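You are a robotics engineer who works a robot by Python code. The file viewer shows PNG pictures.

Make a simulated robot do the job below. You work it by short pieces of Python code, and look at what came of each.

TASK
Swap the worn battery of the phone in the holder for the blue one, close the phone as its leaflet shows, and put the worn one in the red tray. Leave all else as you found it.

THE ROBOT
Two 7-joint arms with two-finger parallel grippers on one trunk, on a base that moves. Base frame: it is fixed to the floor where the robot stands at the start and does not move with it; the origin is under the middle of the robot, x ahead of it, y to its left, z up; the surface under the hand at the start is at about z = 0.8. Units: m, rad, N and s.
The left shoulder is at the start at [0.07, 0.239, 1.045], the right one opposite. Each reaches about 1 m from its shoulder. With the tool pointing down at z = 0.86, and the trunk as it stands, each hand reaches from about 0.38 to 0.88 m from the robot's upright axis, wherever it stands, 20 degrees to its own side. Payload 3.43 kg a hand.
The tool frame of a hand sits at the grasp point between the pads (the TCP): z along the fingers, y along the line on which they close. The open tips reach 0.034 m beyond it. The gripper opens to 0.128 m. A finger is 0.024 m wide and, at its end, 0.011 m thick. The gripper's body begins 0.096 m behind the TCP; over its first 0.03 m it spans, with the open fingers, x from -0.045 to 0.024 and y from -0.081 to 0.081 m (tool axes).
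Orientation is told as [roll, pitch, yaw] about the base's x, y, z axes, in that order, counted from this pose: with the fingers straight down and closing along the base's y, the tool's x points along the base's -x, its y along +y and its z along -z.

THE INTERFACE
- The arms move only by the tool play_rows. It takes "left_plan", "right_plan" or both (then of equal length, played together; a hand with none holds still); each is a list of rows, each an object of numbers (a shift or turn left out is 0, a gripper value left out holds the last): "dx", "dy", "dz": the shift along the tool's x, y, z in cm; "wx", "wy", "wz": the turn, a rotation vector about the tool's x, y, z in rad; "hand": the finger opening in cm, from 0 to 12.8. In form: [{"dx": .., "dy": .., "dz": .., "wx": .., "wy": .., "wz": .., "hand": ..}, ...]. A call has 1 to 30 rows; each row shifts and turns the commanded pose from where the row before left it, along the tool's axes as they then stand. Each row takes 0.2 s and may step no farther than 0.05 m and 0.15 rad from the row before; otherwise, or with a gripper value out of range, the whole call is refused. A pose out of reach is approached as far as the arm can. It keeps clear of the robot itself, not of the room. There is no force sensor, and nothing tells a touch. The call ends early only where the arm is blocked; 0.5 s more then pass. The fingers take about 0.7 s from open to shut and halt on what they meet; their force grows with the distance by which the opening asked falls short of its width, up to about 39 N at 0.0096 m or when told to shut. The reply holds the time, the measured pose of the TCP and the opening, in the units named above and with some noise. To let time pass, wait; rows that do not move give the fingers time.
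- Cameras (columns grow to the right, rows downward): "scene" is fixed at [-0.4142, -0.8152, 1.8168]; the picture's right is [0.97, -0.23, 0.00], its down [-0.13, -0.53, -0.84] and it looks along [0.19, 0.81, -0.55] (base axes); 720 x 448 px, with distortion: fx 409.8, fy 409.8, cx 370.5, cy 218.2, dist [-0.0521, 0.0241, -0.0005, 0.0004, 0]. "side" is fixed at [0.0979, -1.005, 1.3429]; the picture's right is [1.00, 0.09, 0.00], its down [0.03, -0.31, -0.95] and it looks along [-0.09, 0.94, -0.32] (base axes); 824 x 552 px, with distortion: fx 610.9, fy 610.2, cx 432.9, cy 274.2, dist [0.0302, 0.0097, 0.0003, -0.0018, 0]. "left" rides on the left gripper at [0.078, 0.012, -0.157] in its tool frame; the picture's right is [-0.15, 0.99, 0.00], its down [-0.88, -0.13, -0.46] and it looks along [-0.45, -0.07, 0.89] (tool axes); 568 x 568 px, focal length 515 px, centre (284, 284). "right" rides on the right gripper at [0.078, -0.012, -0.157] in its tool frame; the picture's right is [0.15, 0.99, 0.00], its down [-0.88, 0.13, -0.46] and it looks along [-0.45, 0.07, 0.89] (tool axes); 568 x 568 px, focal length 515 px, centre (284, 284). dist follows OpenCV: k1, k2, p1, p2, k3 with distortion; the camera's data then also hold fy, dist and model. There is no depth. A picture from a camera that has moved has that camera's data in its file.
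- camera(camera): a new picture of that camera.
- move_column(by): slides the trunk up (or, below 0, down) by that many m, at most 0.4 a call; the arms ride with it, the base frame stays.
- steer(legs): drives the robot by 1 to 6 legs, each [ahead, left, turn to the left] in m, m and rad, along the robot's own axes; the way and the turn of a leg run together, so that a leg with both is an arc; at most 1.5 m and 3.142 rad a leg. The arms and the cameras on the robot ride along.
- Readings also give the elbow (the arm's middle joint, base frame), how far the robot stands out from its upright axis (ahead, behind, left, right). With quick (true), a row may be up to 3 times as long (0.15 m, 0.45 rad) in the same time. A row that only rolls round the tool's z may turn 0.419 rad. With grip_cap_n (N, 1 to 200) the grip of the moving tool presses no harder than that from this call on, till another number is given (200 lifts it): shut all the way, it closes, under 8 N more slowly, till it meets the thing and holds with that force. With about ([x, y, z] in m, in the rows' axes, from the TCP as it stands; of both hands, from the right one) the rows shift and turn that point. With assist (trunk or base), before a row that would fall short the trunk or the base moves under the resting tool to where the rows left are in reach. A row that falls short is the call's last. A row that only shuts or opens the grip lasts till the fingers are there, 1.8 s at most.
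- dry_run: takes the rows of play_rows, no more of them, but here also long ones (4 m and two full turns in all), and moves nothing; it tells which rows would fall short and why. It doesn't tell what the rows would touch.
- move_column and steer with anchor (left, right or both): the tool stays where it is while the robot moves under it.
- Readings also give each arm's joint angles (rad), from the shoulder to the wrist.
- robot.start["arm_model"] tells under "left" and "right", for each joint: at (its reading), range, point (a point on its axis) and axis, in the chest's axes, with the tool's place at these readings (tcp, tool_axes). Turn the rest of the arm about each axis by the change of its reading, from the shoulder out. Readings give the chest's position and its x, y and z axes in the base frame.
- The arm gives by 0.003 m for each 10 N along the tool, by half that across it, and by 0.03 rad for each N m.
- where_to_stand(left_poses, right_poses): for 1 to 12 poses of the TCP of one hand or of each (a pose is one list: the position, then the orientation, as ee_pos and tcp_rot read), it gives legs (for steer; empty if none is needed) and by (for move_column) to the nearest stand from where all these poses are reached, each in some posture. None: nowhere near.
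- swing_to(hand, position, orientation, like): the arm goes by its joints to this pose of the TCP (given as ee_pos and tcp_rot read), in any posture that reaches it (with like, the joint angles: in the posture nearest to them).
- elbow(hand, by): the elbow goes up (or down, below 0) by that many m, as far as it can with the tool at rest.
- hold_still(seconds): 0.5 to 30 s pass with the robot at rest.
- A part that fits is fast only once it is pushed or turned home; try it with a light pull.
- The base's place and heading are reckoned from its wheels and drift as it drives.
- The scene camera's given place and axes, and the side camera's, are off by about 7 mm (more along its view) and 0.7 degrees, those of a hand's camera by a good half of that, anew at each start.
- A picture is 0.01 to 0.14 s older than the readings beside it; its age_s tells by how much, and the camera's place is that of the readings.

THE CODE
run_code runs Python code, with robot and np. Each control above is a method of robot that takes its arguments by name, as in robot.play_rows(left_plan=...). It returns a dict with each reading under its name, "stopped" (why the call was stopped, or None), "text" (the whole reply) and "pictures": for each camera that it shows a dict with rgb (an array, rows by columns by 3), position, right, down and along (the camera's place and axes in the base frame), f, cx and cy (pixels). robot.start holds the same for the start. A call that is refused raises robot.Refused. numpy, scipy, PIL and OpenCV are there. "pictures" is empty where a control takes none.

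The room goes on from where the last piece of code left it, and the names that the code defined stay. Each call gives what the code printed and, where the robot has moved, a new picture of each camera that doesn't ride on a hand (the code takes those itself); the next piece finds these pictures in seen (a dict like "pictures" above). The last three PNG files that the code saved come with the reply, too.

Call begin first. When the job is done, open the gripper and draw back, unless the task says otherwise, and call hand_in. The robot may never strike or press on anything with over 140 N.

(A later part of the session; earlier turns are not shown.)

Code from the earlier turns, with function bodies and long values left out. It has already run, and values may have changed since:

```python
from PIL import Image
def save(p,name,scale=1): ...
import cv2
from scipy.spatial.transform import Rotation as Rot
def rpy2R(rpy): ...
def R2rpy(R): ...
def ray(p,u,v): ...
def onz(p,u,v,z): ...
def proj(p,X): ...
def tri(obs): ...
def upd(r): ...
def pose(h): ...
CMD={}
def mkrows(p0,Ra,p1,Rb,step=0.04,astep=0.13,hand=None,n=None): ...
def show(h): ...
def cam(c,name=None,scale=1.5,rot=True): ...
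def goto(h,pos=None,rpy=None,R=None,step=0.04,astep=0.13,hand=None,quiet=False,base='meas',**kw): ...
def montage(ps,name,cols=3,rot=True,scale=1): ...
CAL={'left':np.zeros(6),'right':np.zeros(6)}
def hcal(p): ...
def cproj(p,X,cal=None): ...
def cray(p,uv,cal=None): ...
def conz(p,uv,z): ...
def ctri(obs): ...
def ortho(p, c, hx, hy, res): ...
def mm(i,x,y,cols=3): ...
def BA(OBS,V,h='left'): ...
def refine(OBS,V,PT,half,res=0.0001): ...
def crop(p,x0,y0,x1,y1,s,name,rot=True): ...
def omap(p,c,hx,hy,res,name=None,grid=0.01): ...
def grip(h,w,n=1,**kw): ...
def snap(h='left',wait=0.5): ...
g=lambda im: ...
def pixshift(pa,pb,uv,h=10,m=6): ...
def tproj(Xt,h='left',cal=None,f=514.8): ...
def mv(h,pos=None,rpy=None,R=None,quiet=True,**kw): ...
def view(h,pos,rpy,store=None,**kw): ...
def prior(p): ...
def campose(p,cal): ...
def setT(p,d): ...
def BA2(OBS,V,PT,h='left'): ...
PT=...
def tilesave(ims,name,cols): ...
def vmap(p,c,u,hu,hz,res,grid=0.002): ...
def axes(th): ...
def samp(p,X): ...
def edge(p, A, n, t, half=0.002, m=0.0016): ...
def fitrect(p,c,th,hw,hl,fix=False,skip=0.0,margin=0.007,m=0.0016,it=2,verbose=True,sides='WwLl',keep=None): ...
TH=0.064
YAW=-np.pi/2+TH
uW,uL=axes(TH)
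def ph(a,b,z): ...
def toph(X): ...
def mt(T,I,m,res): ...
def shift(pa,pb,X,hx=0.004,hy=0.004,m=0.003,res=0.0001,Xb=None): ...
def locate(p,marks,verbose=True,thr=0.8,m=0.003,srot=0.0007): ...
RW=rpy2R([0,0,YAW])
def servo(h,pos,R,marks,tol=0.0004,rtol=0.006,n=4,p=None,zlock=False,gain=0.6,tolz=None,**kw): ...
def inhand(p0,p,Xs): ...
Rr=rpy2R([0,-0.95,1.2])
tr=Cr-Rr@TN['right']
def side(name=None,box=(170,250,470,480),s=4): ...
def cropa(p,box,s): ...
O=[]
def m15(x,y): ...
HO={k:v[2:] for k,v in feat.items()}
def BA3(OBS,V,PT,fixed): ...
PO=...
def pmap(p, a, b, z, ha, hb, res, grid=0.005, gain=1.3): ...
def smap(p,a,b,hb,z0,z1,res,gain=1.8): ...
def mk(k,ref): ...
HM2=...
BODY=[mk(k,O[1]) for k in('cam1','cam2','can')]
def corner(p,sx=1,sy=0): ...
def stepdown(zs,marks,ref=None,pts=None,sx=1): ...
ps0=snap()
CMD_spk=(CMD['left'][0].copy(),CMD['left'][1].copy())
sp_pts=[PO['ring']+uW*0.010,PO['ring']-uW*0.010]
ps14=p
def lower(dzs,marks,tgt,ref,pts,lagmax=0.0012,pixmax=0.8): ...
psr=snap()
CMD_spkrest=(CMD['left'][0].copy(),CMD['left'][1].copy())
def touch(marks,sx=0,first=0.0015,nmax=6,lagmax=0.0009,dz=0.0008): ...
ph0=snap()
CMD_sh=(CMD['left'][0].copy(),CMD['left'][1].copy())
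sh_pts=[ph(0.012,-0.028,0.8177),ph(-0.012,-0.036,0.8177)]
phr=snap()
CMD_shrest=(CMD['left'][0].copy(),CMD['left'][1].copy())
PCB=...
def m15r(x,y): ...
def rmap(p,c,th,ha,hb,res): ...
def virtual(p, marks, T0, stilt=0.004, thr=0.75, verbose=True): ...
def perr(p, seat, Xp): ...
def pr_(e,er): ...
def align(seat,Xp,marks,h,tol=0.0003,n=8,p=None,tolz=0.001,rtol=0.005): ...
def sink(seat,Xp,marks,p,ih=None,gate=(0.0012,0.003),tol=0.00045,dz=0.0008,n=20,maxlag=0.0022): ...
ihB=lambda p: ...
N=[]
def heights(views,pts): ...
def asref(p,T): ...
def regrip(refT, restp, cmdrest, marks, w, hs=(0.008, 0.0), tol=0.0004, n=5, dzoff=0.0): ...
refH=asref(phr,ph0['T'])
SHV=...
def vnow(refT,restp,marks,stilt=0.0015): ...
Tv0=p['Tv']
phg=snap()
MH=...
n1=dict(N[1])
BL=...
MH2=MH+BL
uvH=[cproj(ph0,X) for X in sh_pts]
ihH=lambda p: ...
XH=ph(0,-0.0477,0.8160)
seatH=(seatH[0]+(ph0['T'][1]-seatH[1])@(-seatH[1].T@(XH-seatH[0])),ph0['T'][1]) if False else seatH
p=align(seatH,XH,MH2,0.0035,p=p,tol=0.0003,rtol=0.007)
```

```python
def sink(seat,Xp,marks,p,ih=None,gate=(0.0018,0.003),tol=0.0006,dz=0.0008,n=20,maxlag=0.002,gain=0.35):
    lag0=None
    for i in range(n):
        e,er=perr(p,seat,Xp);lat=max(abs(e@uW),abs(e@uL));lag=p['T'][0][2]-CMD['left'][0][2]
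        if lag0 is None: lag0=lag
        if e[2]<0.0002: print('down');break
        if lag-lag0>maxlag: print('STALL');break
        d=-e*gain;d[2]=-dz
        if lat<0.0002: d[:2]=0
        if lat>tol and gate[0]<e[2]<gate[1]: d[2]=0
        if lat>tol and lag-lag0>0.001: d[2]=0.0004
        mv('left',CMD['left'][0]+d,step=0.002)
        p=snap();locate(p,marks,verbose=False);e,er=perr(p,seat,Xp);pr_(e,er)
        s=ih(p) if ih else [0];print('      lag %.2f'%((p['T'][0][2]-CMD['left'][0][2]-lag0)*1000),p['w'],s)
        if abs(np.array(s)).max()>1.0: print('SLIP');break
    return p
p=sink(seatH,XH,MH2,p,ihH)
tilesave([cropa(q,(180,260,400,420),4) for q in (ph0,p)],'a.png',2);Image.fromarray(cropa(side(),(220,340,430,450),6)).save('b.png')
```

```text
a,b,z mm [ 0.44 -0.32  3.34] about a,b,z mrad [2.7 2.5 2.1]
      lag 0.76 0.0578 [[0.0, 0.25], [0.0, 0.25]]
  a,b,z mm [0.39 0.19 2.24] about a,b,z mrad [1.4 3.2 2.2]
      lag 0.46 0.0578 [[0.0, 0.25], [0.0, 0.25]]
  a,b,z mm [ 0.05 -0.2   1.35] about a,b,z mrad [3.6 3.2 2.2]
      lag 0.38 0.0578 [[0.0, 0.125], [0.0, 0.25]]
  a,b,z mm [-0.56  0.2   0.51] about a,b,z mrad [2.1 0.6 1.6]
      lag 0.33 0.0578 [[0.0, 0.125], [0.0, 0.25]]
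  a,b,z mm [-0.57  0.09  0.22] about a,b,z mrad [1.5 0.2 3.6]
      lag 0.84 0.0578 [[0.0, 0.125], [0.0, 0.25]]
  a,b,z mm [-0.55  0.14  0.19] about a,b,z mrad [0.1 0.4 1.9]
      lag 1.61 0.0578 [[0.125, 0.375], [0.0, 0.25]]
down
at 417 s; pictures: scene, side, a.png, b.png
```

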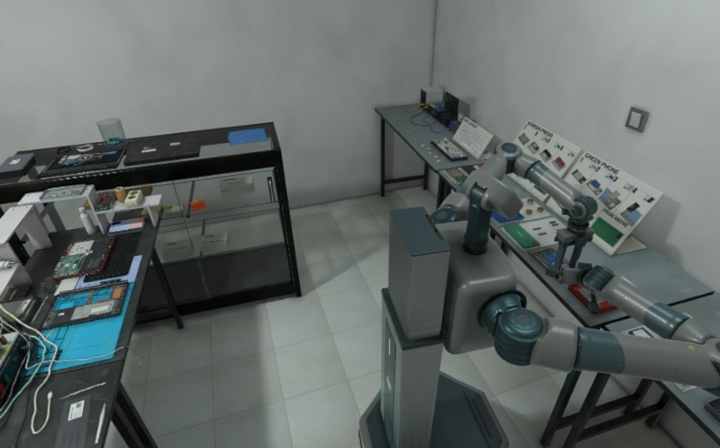

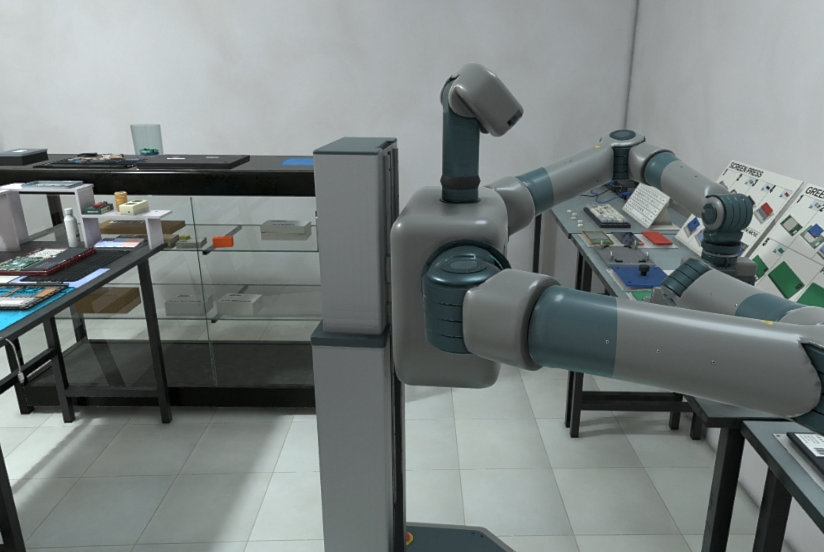

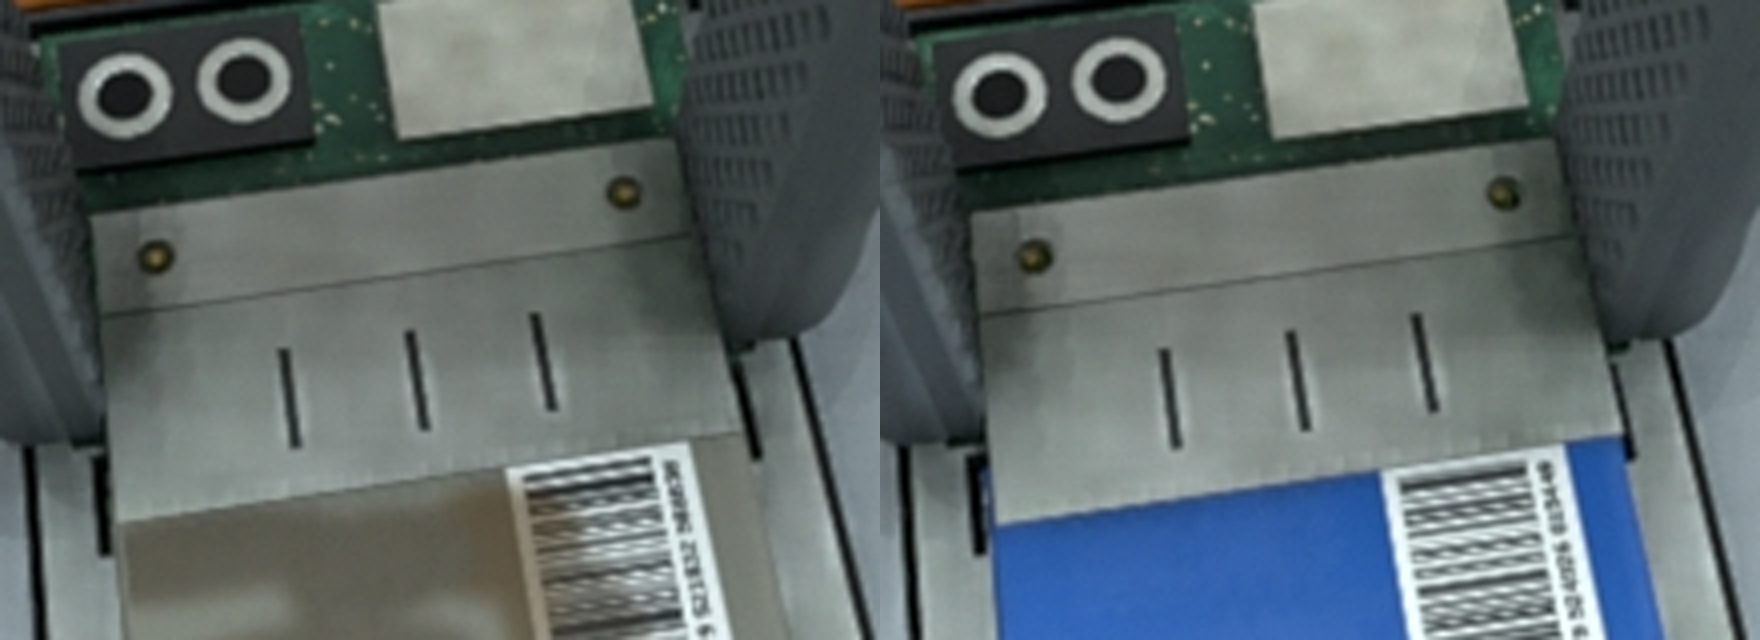

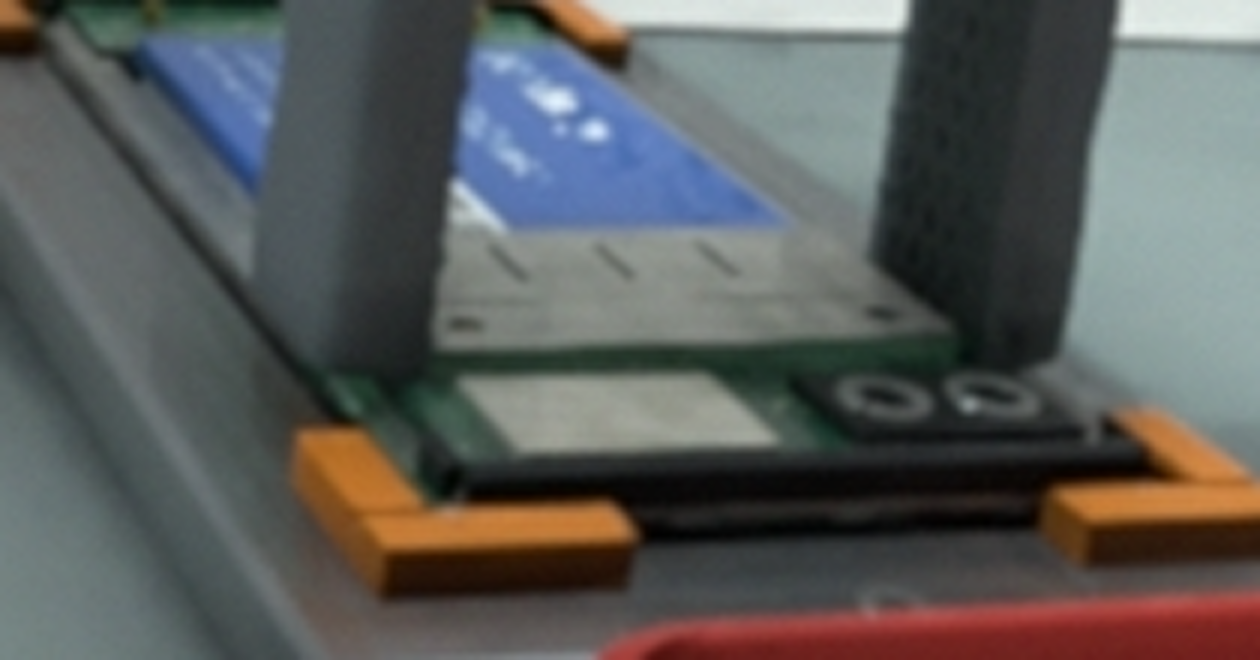

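```python
mv('left',CMD['left'][0]+[0,0,0.0009]+uW*0.0002,step=0.001)
p=snap();locate(p,MH2,verbose=False);pr_(*perr(p,seatH,XH))
grip('left',6.4)
mv('left',CMD['left'][0]+[0,0,0.008],step=0.003)
pk=snap();locate(pk,MH2)
for nm,ref,X,hx,hy in SHV[:5]: print(nm,shift(ph0,pk,X,hx,hy,res=0.00005))
mv('left',CMD['left'][0]+[0,0,0.025])
refS=asref(psr,ps0['T'])
SPV=[('k%d'%i,refS,ph(a,b,0.8177),ha,hb) for i,(a,b,ha,hb) in enumerate([(0.009,0.0661,0.004,0.0075),(-0.009,0.0661,0.004,0.0075),(0.023,0.0661,0.003,0.003),(-0.023,0.0661,0.003,0.003),(0.0,0.0661,0.012,0.0075),(0.028,0.0735,0.0025,0.0025),(-0.028,0.0735,0.0025,0.0025)])]
p=regrip(ps0['T'],psr,CMD_spkrest,SPV,6.6,dzoff=0.0002,tol=0.0005)
montage([pk,p],'a.png',2,scale=1.5)
```

```text
a,b,z mm [-0.49  0.08  0.38] about a,b,z mrad [3.8 0.9 3.1]
 marks 11 med px 0.01 max 0.21 D [ 0.3  1.1 -0.9 -0.  -0.1 -0.1] tcp [0.5492 0.1848 0.8566] rpy [-0.0068  0.005  -1.5053]
s0 (array([-0.00055,  0.00025]), 0.9871940016746521)
s1 (array([-0.0005 ,  0.00015]), 0.9931617975234985)
s2 (array([-0.0005 ,  0.00015]), 0.989120602607727)
s3 (array([-0.00045,  0.0003 ]), 0.9012482166290283)
s4 (array([-3.e-04,  5.e-05]), 0.9352378249168396)
  a,b,z mm [ 3.18  0.86 -0.  ] about a,b,z mrad [-1.8  2.1 -8. ]
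  a,b,z mm [0.93 0.63 0.59] about a,b,z mrad [ 0.1  3.8 -8.9]
  a,b,z mm [0.78 0.8  0.05] about a,b,z mrad [-1.2  5.5 -1. ]
  a,b,z mm [-0.53 -0.78 -0.08] about a,b,z mrad [-1.7  4.4 -0.7]
  a,b,z mm [-0.65 -0.46 -0.35] about a,b,z mrad [-2.   4.3  1.1]
  a,b,z mm [ 0.15 -0.59  0.07] about a,b,z mrad [-2.8  5.   0.5]
  a,b,z mm [ 0.22  0.3  -0.24] about a,b,z mrad [-1.4  6.  -0.6]
at 432 s; pictures: scene, side, a.png
```

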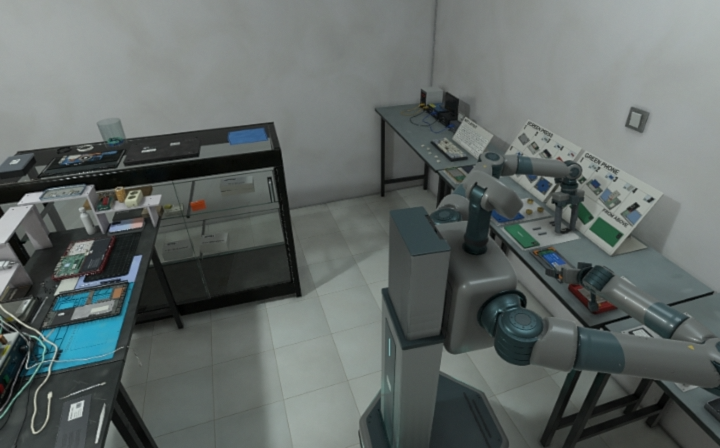

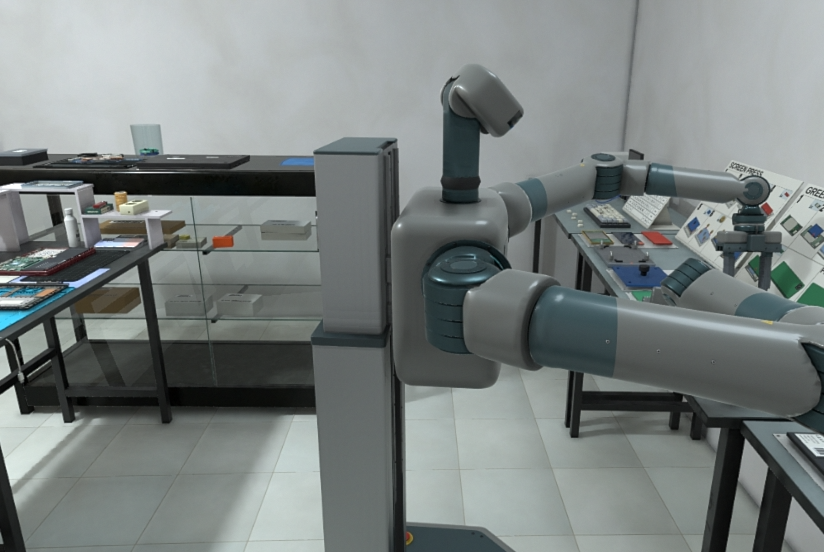

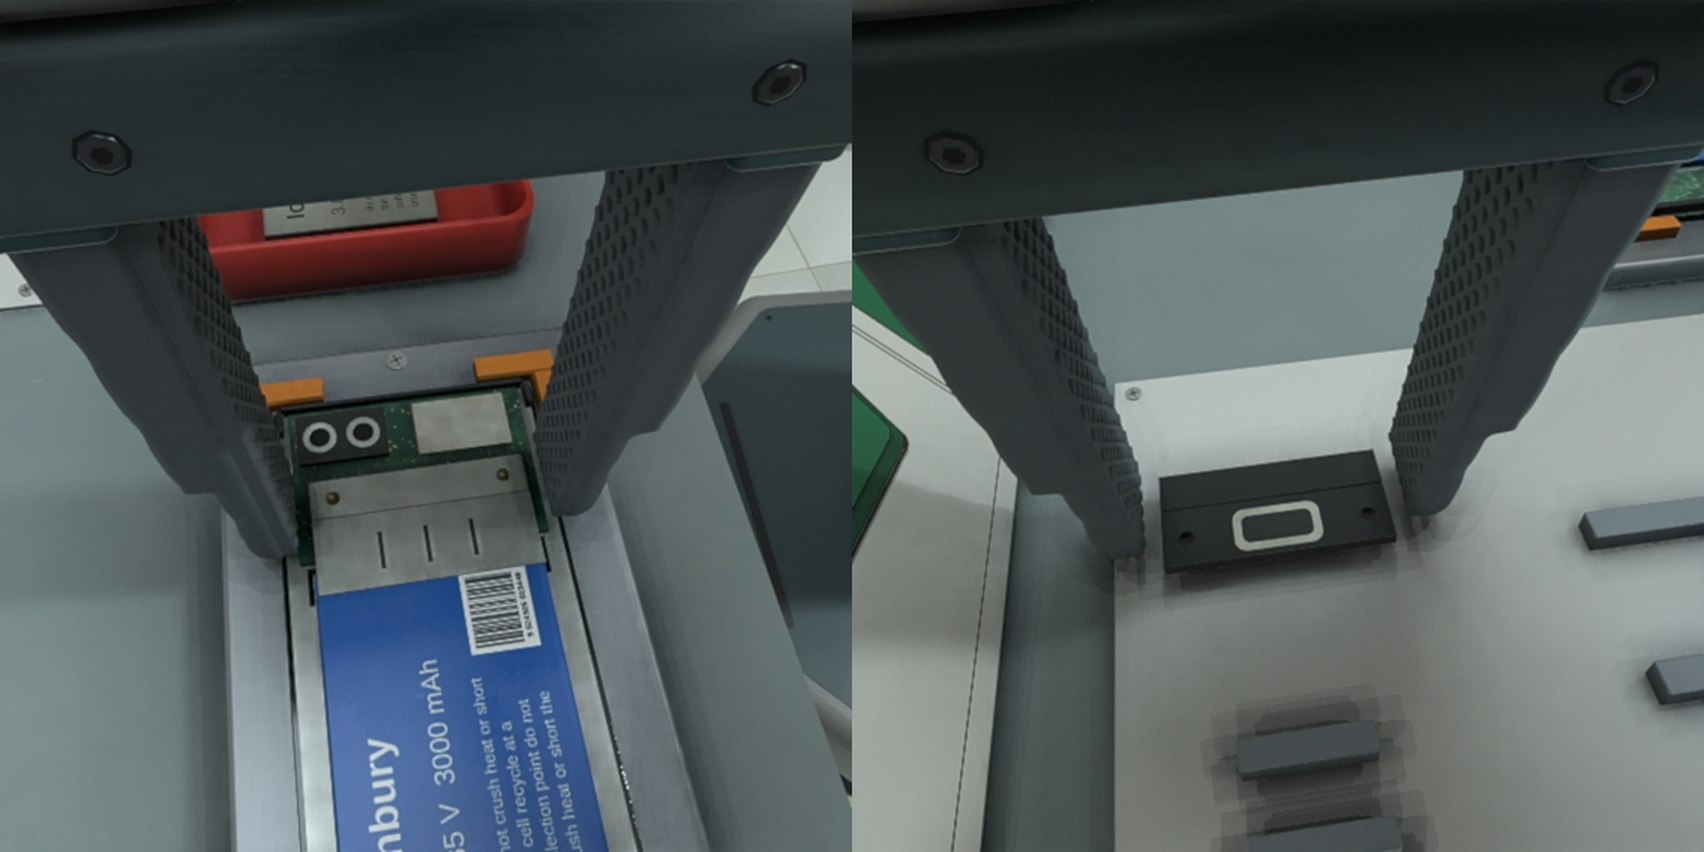

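```python
grip('left',0,grip_cap_n=25)
p,e=vnow(ps0['T'],psr,SPV);print(p['w']);Tv0=p['Tv']
mv('left',CMD['left'][0]+[0,0,0.008],step=0.002)
psg=snap();seatS=virtual(psg,SPV[:2]+SPV[4:5],Tv0,stilt=0.002);print(psg['w']);pr_(seatS[0]-ps0['T'][0],Rot.from_matrix(seatS[1]@ps0['T'][1].T).as_rotvec())
print(inhand(ps0,psg,sp_pts),inhand(p,psg,[conz(p,cproj(ps0,X),0.812) for X in sp_pts]))
tilesave([cropa(q,(180,280,400,410),4) for q in (ps14,psg)],'a.png',2)
```

```text
a,b,z mm [0.1  0.41 0.18] about a,b,z mrad [2.6 3.  0.7]
0.0575
 in hand: marks 3 med px 0.00 max 0.01 shift [ 0.02  0.16  0.25  0.    0.01 -0.18]
0.0575
  a,b,z mm [0.14 0.57 0.43] about a,b,z mrad [2.6 3.1 0.5]
[[0.0, 0.88], [0.25, 0.75]] [[0.0, 0.0], [0.0, 0.0]]
at 435 s; pictures: scene, side, a.png
```

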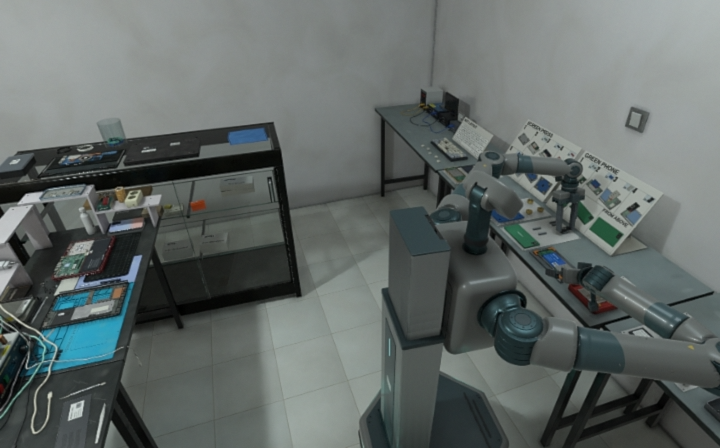

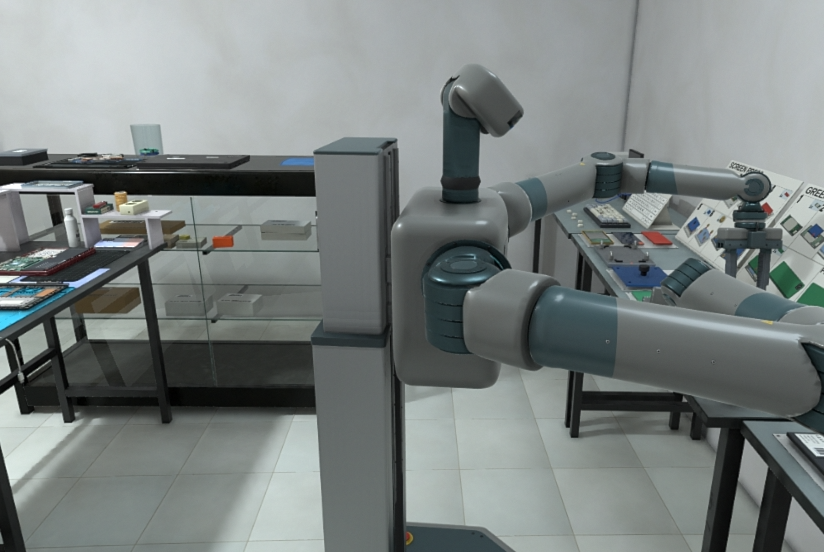

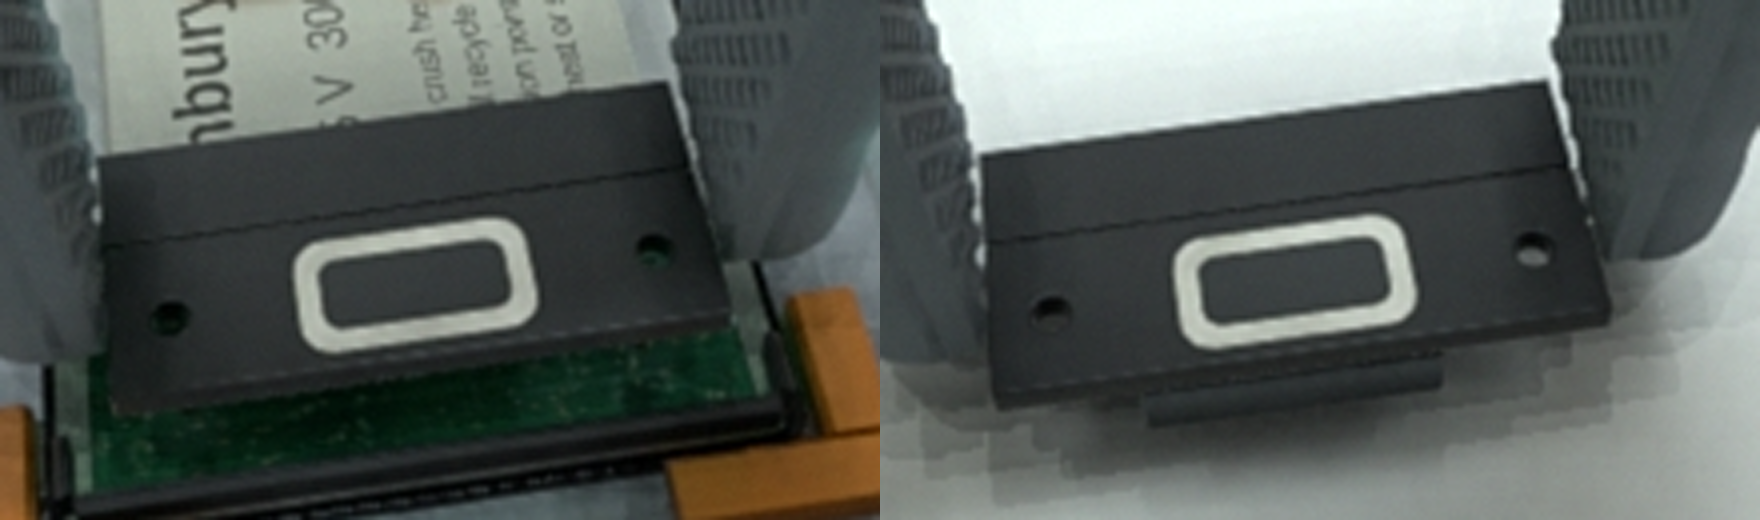

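```python
seatS=Tv0
MS=[(k,ps0,PO[k])+tuple(HO[k]) for k in('cam1','cam2','can')]+[('sL',ps0,PT['sL'],0.0035,0.0035),('sM',ps0,PT['sM'],0.0035,0.0035)]
for a in (1,-1): MS+=[('c',ps0,ph(a*0.0455,0.0865,0.8143),0.003,0.003),('f',ps0,ph(a*0.0225,0.0865,0.8143),0.003,0.002),('e',ps0,ph(a*0.0455,-0.063,0.8143),0.003,0.003)]
mv('left',np.r_[CMD['left'][0][:2],0.863],step=0.004)
mv('left',CMD_spk[0]+[-0.0005,0,0.0125],R=CMD_spk[1],step=0.014)
uvS=[cproj(ps0,X) for X in sp_pts]
ihS=lambda p:[pixshift(psg,p,uv)[0].tolist() for uv in uvS]
p=snap();locate(p,MS);print(p['w'],ihS(p))
assert p['w']>0.056
XS=ph(0,0.0661,0.8155)
p=align(seatS,XS,MS,0.0042,p=p,tol=0.0004,rtol=0.007,n=6)
p=sink(seatS,XS,MS,p,ihS,gate=(0.0022,0.0038))
tilesave([cropa(q,(180,280,400,410),4) for q in (ps0,p)],'a.png',2);Image.fromarray(cropa(side(),(170,280,400,420),6)).save('b.png')
```

```text
marks 11 med px 0.05 max 0.30 D [-0.   0.7 -0.1 -0.9  0.2  0.1] tcp [0.543  0.2917 0.8645] rpy [-1.0000e-04 -2.2240e-01 -1.5038e+00]
0.0575 [[0.0, 0.0], [0.0, 0.0]]
  a,b,z mm [ 0.81 -0.14 13.67] about a,b,z mrad [-3.  -6.   2.9]
  a,b,z mm [0.21 0.79 3.71] about a,b,z mrad [-2.8 -4.6  2.4]
  a,b,z mm [-0.41 -0.07  3.68] about a,b,z mrad [-2.  -4.7  2. ]
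  a,b,z mm [ 0.2  -0.48  4.36] about a,b,z mrad [-1.2  5.8  2.2]
  a,b,z mm [0.18 0.62 4.25] about a,b,z mrad [-0.5  4.   2.7]
  a,b,z mm [0.17 0.55 4.23] about a,b,z mrad [-0.6  4.   2.6]
  a,b,z mm [-0.41 -0.41  4.02] about a,b,z mrad [-0.9  4.2  2.3]
  a,b,z mm [-0.41 -0.4   4.  ] about a,b,z mrad [-1.   4.   2.3]
      lag 0.78 0.0575 [[0.0, 0.0], [0.0, 0.0]]
  a,b,z mm [-0.6  -0.28  2.99] about a,b,z mrad [-0.5  3.7  2.4]
      lag 0.57 0.0575 [[0.0, 0.0], [0.0, 0.0]]
  a,b,z mm [-0.46 -0.22  1.79] about a,b,z mrad [-0.5  2.6  2.1]
      lag 0.17 0.0575 [[0.0, 0.0], [0.0, 0.0]]
  a,b,z mm [0.04 0.15 0.35] about a,b,z mrad [-1.4 -1.1  2. ]
      lag -0.47 0.0575 [[0.0, 0.0], [0.0, 0.125]]
  a,b,z mm [0.05 0.18 0.38] about a,b,z mrad [-0.1 -1.8  1.5]
      lag 0.36 0.0575 [[0.0, 0.0], [0.0, 0.125]]
  a,b,z mm [0.05 0.17 0.31] about a,b,z mrad [-0.1 -3.2  1.3]
      lag 1.09 0.0575 [[0.0, 0.0], [0.0, 0.125]]
  a,b,z mm [0.06 0.16 0.29] about a,b,z mrad [ 0.5 -3.3  1.4]
      lag 1.87 0.0575 [[0.0, 0.0], [0.0, 0.125]]
  a,b,z mm [0.06 0.18 0.34] about a,b,z mrad [-0.6 -3.   1.2]
      lag 2.72 0.0575 [[0.0, 0.0], [0.0, 0.125]]
STALL
at 453 s; pictures: scene, side, a.png, b.png
```

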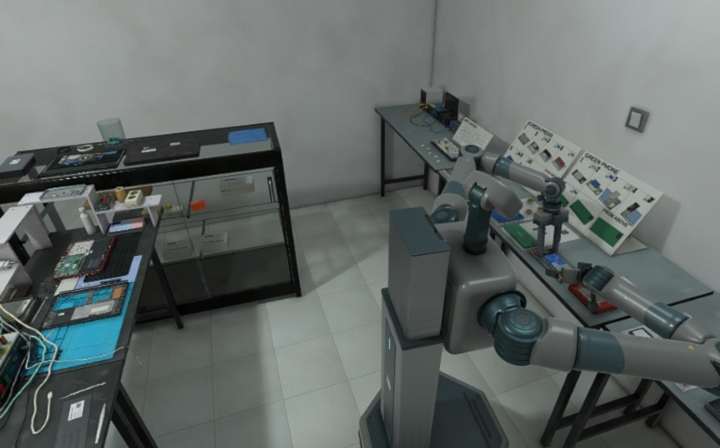

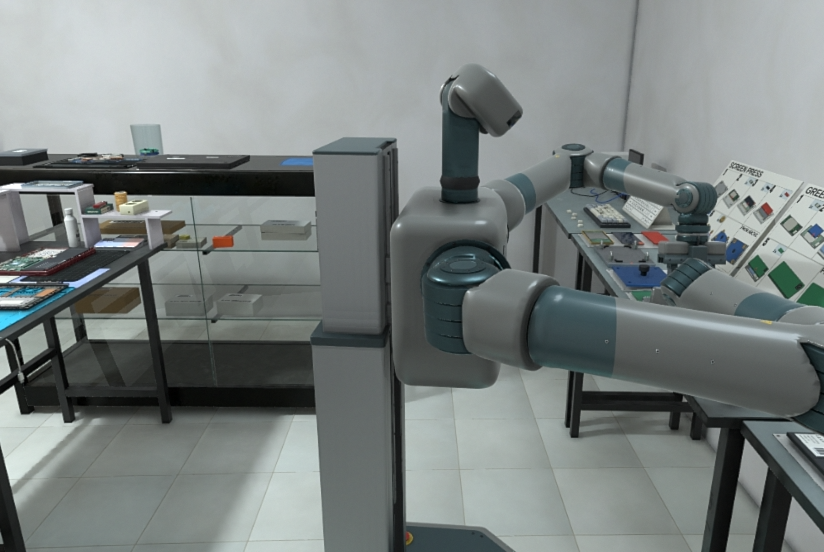

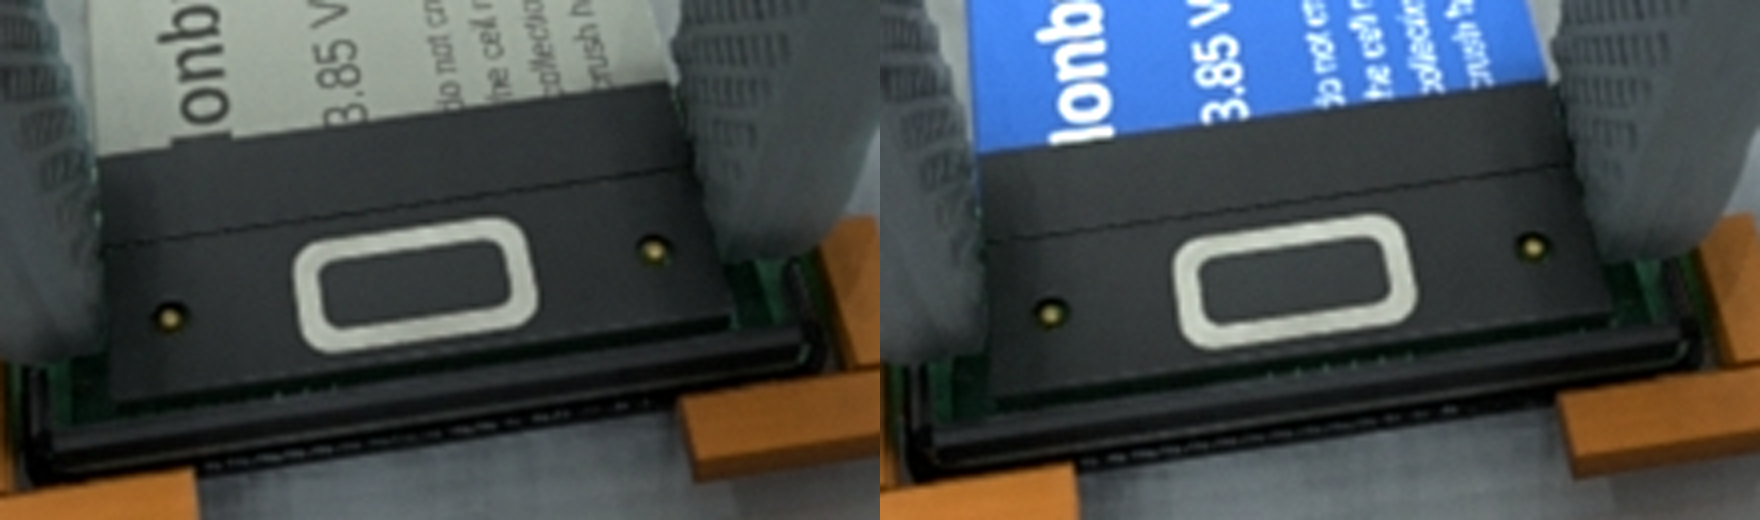

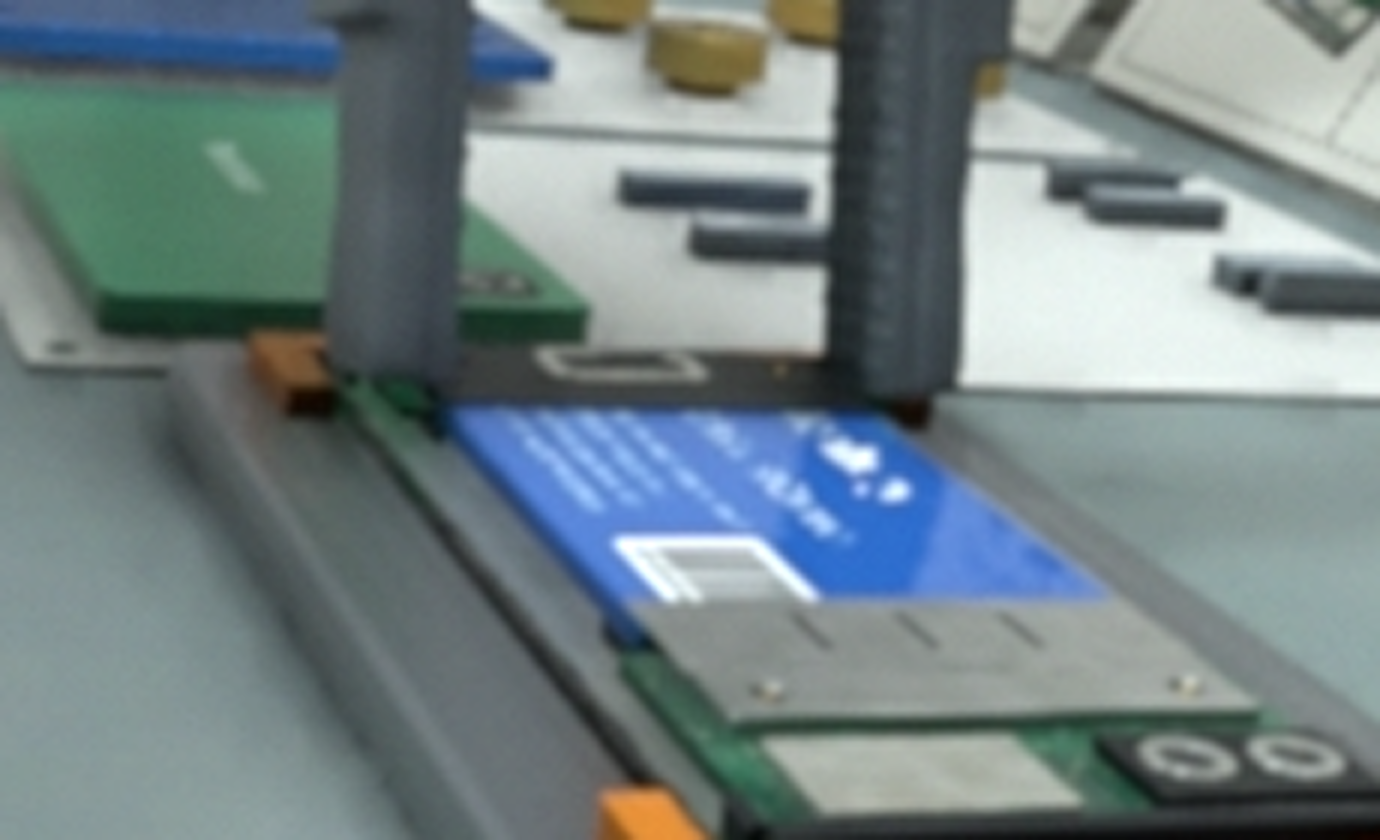

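```python
mv('left',CMD['left'][0]+[0,0,0.0024],step=0.0012)
grip('left',6.3)
mv('left',CMD['left'][0]+[0,0,0.009],step=0.003)
mv('left',CMD['left'][0]+[0,0,0.015])
mv('right',tr+[-0.02,-0.06,0.03],R=Rr)
N2=[]
view('left',ph(0,0.03,0.868),[0,0,YAW],N2,hand=12.8)
view('left',ph(0,-0.02,0.868),[0,0,YAW],N2)
mv('left',ph(0,0,0.91),R=RW)
view('left',ph(0,0,0.885),[0,0,TH],N2)
view('left',ph(-0.01,0.04,0.875),[0,-0.65,TH],N2)
view('left',ph(-0.01,-0.03,0.875),[0,-0.65,TH],N2)
mv('left',ph(0,0,0.91),[0,0,TH])
mv('left',ph(0,0,0.91),R=RW)
for q,ref in zip(N2,[O[1],O[2],O[4],O[5],O[6]]):
    locate(q,[(m[0],ref)+m[2:] for m in HM2+BODY])
heights(N2,[(k,PO[k])+tuple(HO[k]) for k in('slot','ring','cam1','cam2')]+[('s1',ph(0.012,-0.0317,0.8177),0.003,0.007),('s3',ph(-0.012,-0.0317,0.8177),0.003,0.007),('ury',ph(0.018,0.022,0.8169),0.005,0.007),('bar',ph(-0.0155,-0.009,0.8169),0.0105,0.008)])
for k in('slot','ring'): print(k,[np.round(shift(r_,q,PO[k],*HO[k],res=0.00005)[0]*1000,2).tolist() for q,r_ in zip(N2,[O[1],O[2],O[4],O[5],O[6]])])
tilesave([smap(O[5],-0.029,0.055,0.035,0.806,0.822,0.00005),smap(N2[3],-0.029,0.055,0.035,0.806,0.822,0.00005),smap(O[6],-0.029,-0.045,0.035,0.806,0.822,0.00005),smap(N2[4],-0.029,-0.045,0.035,0.806,0.822,0.00005)],'a.png',1)
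Image.fromarray(pmap(N2[0],0,0,0.8175,0.048,0.088,0.0001)).save('b.png')
```

```text
[0.5444 0.2585 0.868 ] [1.9 0.4 2.  4.8 3.3 3.8]
[0.5476 0.2086 0.868 ] [1.3 2.1 0.6 4.9 1.3 3.8]
[0.5463 0.2286 0.885 ] [1.8 1.1 4.2 3.7 4.3 2. ]
[0.5338 0.2679 0.875 ] [1.8 2.6 3.2 6.2 2.4 2.8]
[0.5382 0.198  0.875 ] [ 2.  -0.   2.   5.4  3.4  4.2]
 marks 17 med px 0.02 max 0.26 D [-0.9  0.3  0.7 -0.1 -0.1 -0.3] tcp [0.5449 0.2595 0.871 ] rpy [-0.0026  0.0048 -1.504 ]
 marks 11 med px 0.01 max 0.03 D [-0.1  0.2  0.3  0.   0.1  1.1] tcp [0.5478 0.2106 0.8695] rpy [-0.002   0.0044 -1.504 ]
 marks 14 med px 0.03 max 0.45 D [-0.8  0.2 -1.1 -0.2  0.2 -0.1] tcp [0.5472 0.2297 0.8883] rpy [0.0034 0.0037 0.0657]
 marks 11 med px 0.01 max 0.13 D [-0.6 -0.3  0.2 -0.1  0.2 -1.5] tcp [0.5346 0.2702 0.8778] rpy [ 0.0078 -0.6461  0.0606]
 marks 12 med px 0.01 max 0.18 D [-0.9 -0.   0.2 -0.  -0.  -0.6] tcp [0.5399 0.1974 0.8769] rpy [ 0.0088 -0.6461  0.0602]
slot [-1.0000e-02 -3.1720e+01  8.1758e+02] 5 0.2
ring [-1.0000e-01  6.6030e+01  8.1785e+02] 4 0.1
cam1 [ 24.62 -65.52 817.64] 5 0.1
cam2 [ 12.46 -65.55 817.66] 5 0.1
s1 [ 12.01 -31.67 817.57] 5 0.2
s3 [-12.01 -31.71 817.59] 5 0.3
ury [ 17.99  22.02 816.93] 5 0.1
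bar [-15.46  -8.98 816.94] 5 0.1
slot [[-0.55, 0.3], [-0.55, 0.3], [-0.6, 0.2], [-0.7, 0.25], [-0.7, 0.15]]
ring [[0.0, 0.0], [0.0, 0.0], [0.0, -0.05], [0.0, 0.0], [0.0, 0.0]]
at 474 s; pictures: scene, side, a.png, b.png
```

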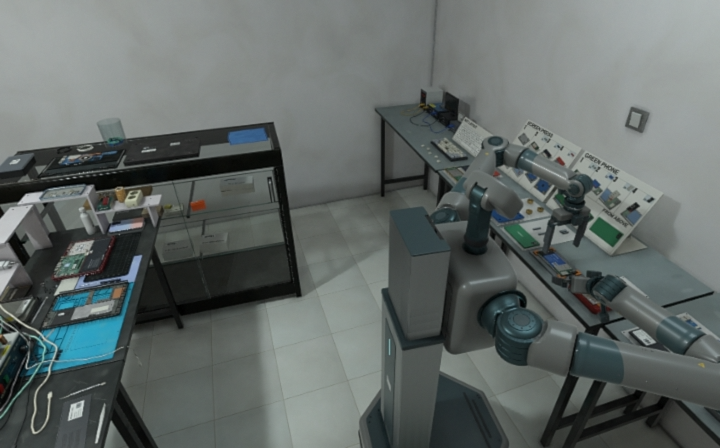

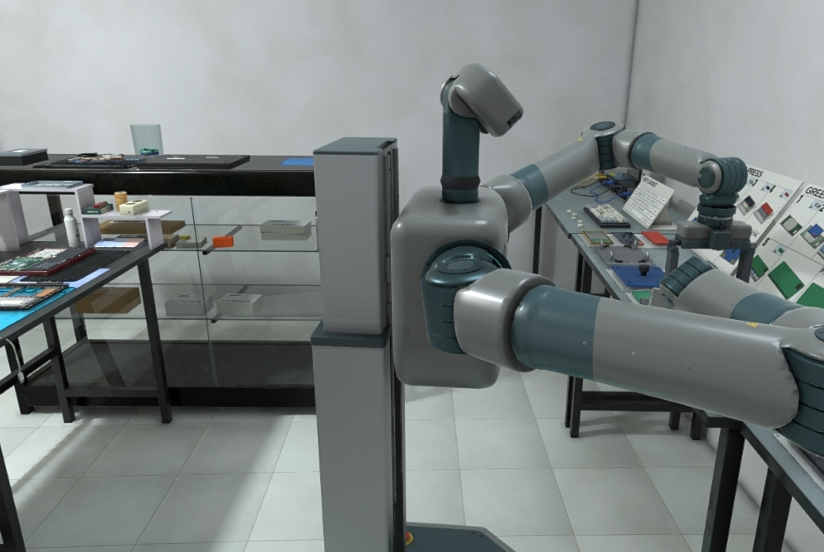

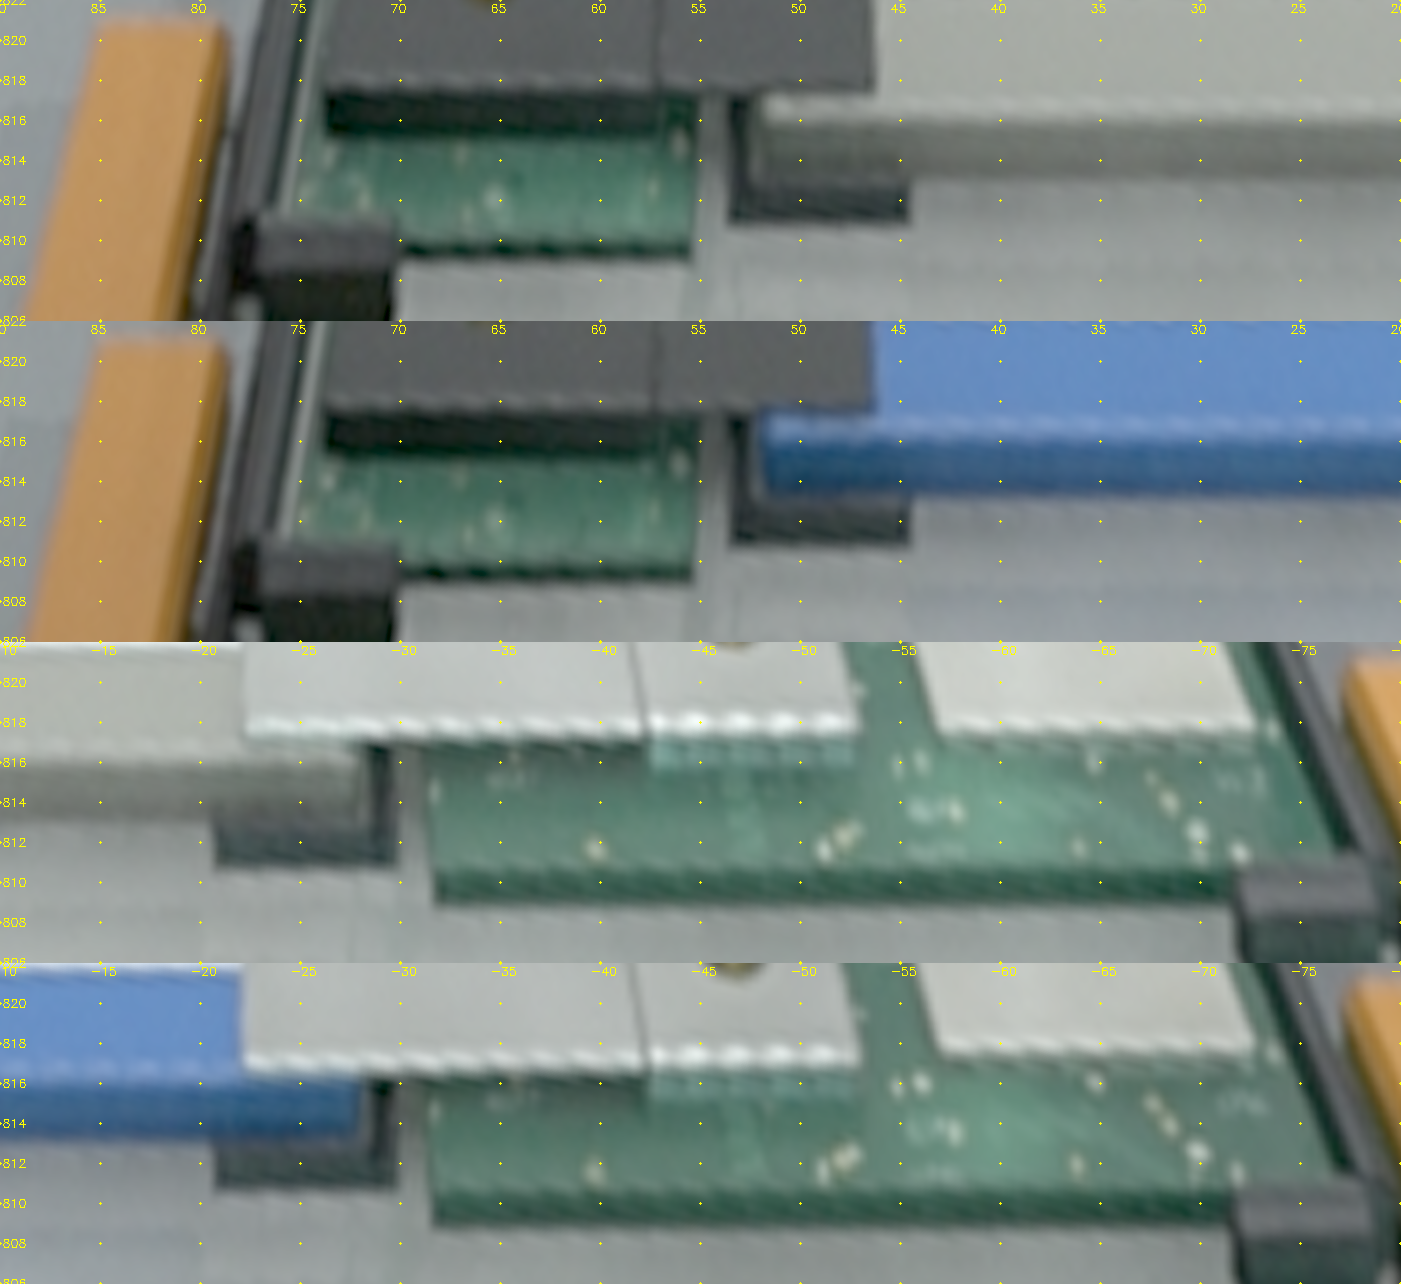

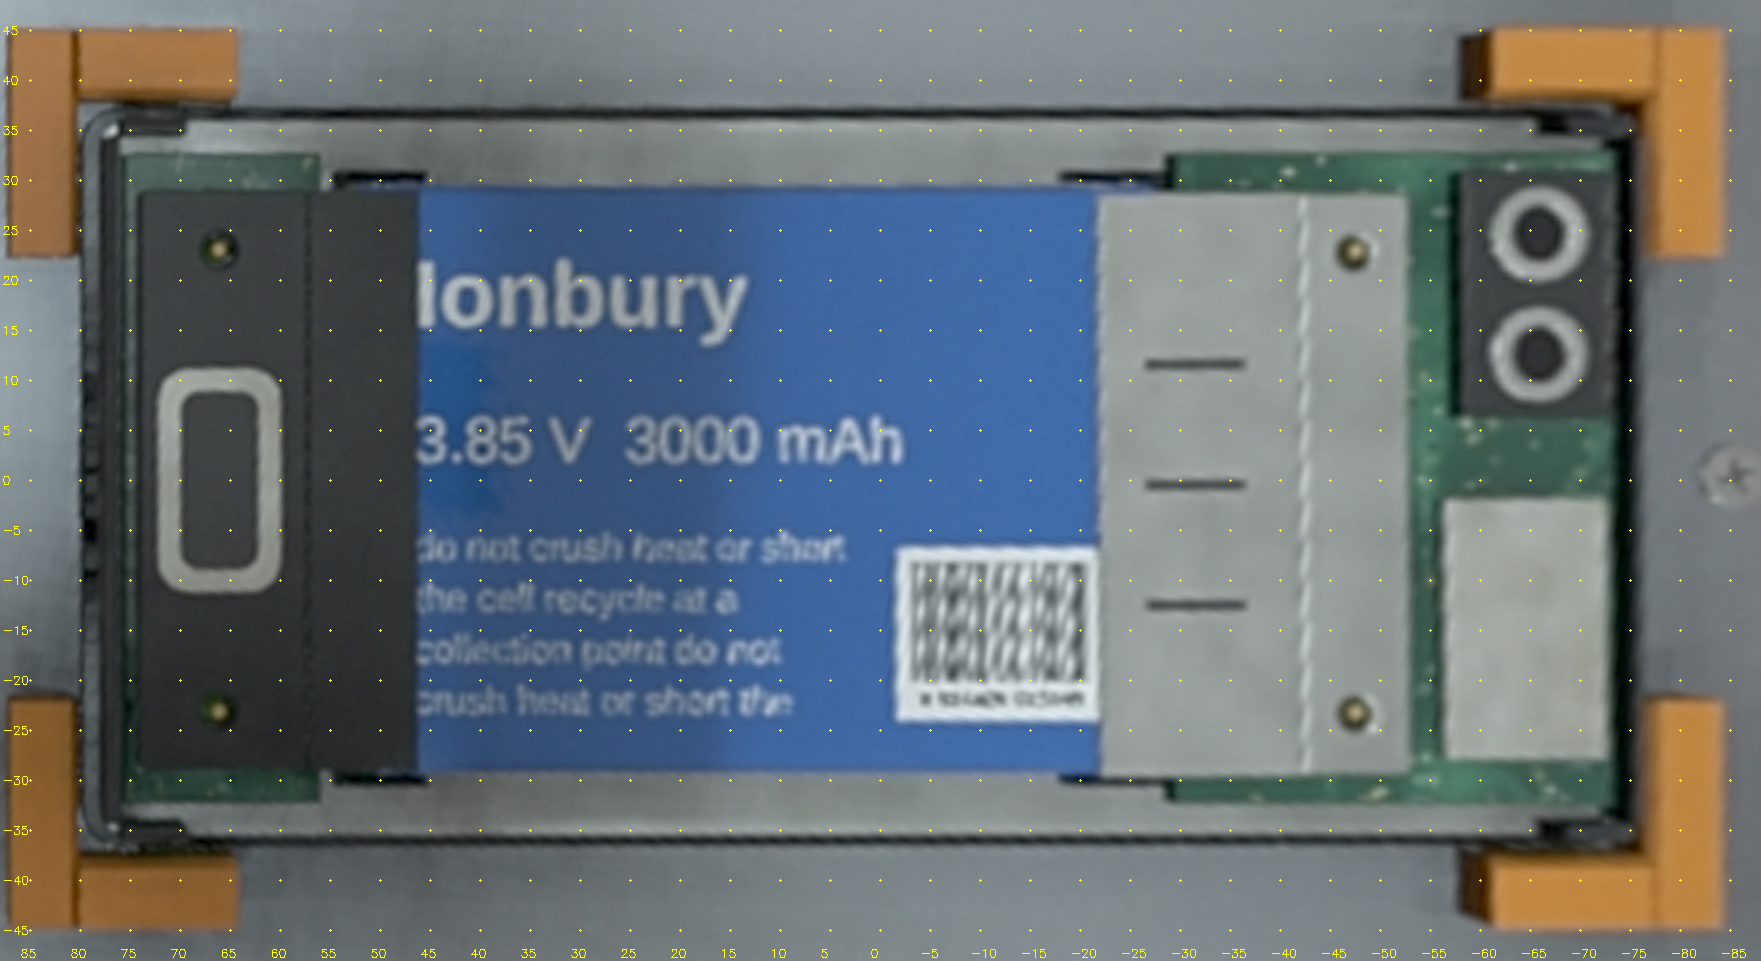

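```python
REFS=[O[1],O[2],O[4],O[5],O[6]]
def fshift(pa,pb,X,hx,hy,sg=1,m=0.0012,res=0.00004):
    for p in(pa,pb):
        uv=cproj(p,np.array(X)+np.array([[hx,hy,0],[hx,-hy,0],[-hx,hy,0],[-hx,-hy,0]]))
        if uv.min()<3 or uv.max()>564: return np.zeros(2),0
    f=lambda p,a,b:cv2.GaussianBlur(rmap(p,X,TH,a,b,res)[...,0 if sg<0 else 1],(0,0),4)
    return mt(f(pa,hx,hy)*sg,f(pb,hx+m,hy+m),m,res)
def disp(refs,news,nm,X,hx,hy,sg=1,thr=0.85):
    A=[];b=[]
    for r_,q in zip(refs,news):
        d,mx=fshift(r_,q,X,hx,hy,sg)
        if mx<thr: continue
        o,_=campose(q,CAL['left']);v=X-o;s=-np.array([v@uW,v@uL])/v[2]
        A+=[[1,0,s[0]],[0,1,s[1]]];b+=list(d)
    if len(b)<4: print(nm,'few');return
    A=np.array(A);b=np.array(b);x=np.linalg.lstsq(A,b,rcond=None)[0]
    print(nm,(x*1000).round(2),len(b)//2,'res',(abs(A@x-b).max()*1000).round(2))
def allparts(N2):
    for nm,a,b,z,ha,hb,sg in [('cam1',.0246,-.0656,.8176,.005,.005,1),('can',-.0152,-.0654,.8166,.014,.009,1),('slotA',.012,-.0317,.8177,.003,.007,1),('slotB',-.012,-.0317,.8177,.003,.007,1),
     ('shcornA',.029,-.053,.8177,.002,.002,1),('shcornB',-.029,-.053,.8177,.002,.002,1),('shlineA',.028,-.0427,.8177,.003,.002,1),('shlineB',-.028,-.0427,.8177,.003,.002,1),
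     ('ringA',.009,.0661,.8178,.004,.0075,1),('ringB',-.009,.0661,.8178,.004,.0075,1),('ury',.018,.022,.8169,.005,.007,-1),('lonb',.018,.036,.8169,.005,.007,-1),('3.85',.004,.036,.8169,.004,.007,-1),('txt',-.018,.034,.8169,.006,.007,-1)]:
        disp(REFS,N2,nm,ph(a,b,z),ha,hb,sg,0.8)
allparts(N2)
```

```text
cam1 [-0.01 -0.01  0.  ] 5 res 0.03
can [-0.02  0.01  0.01] 4 res 0.03
slotA [-0.51  0.28 -0.16] 5 res 0.1
slotB [-0.53  0.15 -0.14] 5 res 0.08
shcornA [-0.51  0.45 -0.03] 5 res 0.09
shcornB [-0.26 -0.02 -0.19] 4 res 0.25
shlineA [-0.46  0.33 -0.15] 5 res 0.08
shlineB [-0.45  0.07 -0.13] 5 res 0.07
ringA [ 0.   -0.01 -0.  ] 4 res 0.03
ringB [-0. -0.  0.] 4 res 0.0
ury [ 0.01 -0.04  0.02] 5 res 0.05
lonb [ 0.05 -0.06  0.01] 5 res 0.03
3.85 [ 0.06 -0.05 -0.02] 4 res 0.02
txt [ 0.02  0.02 -0.02] 3 res 0.03
at 474 s; pictures: none, as the robot has not moved
```

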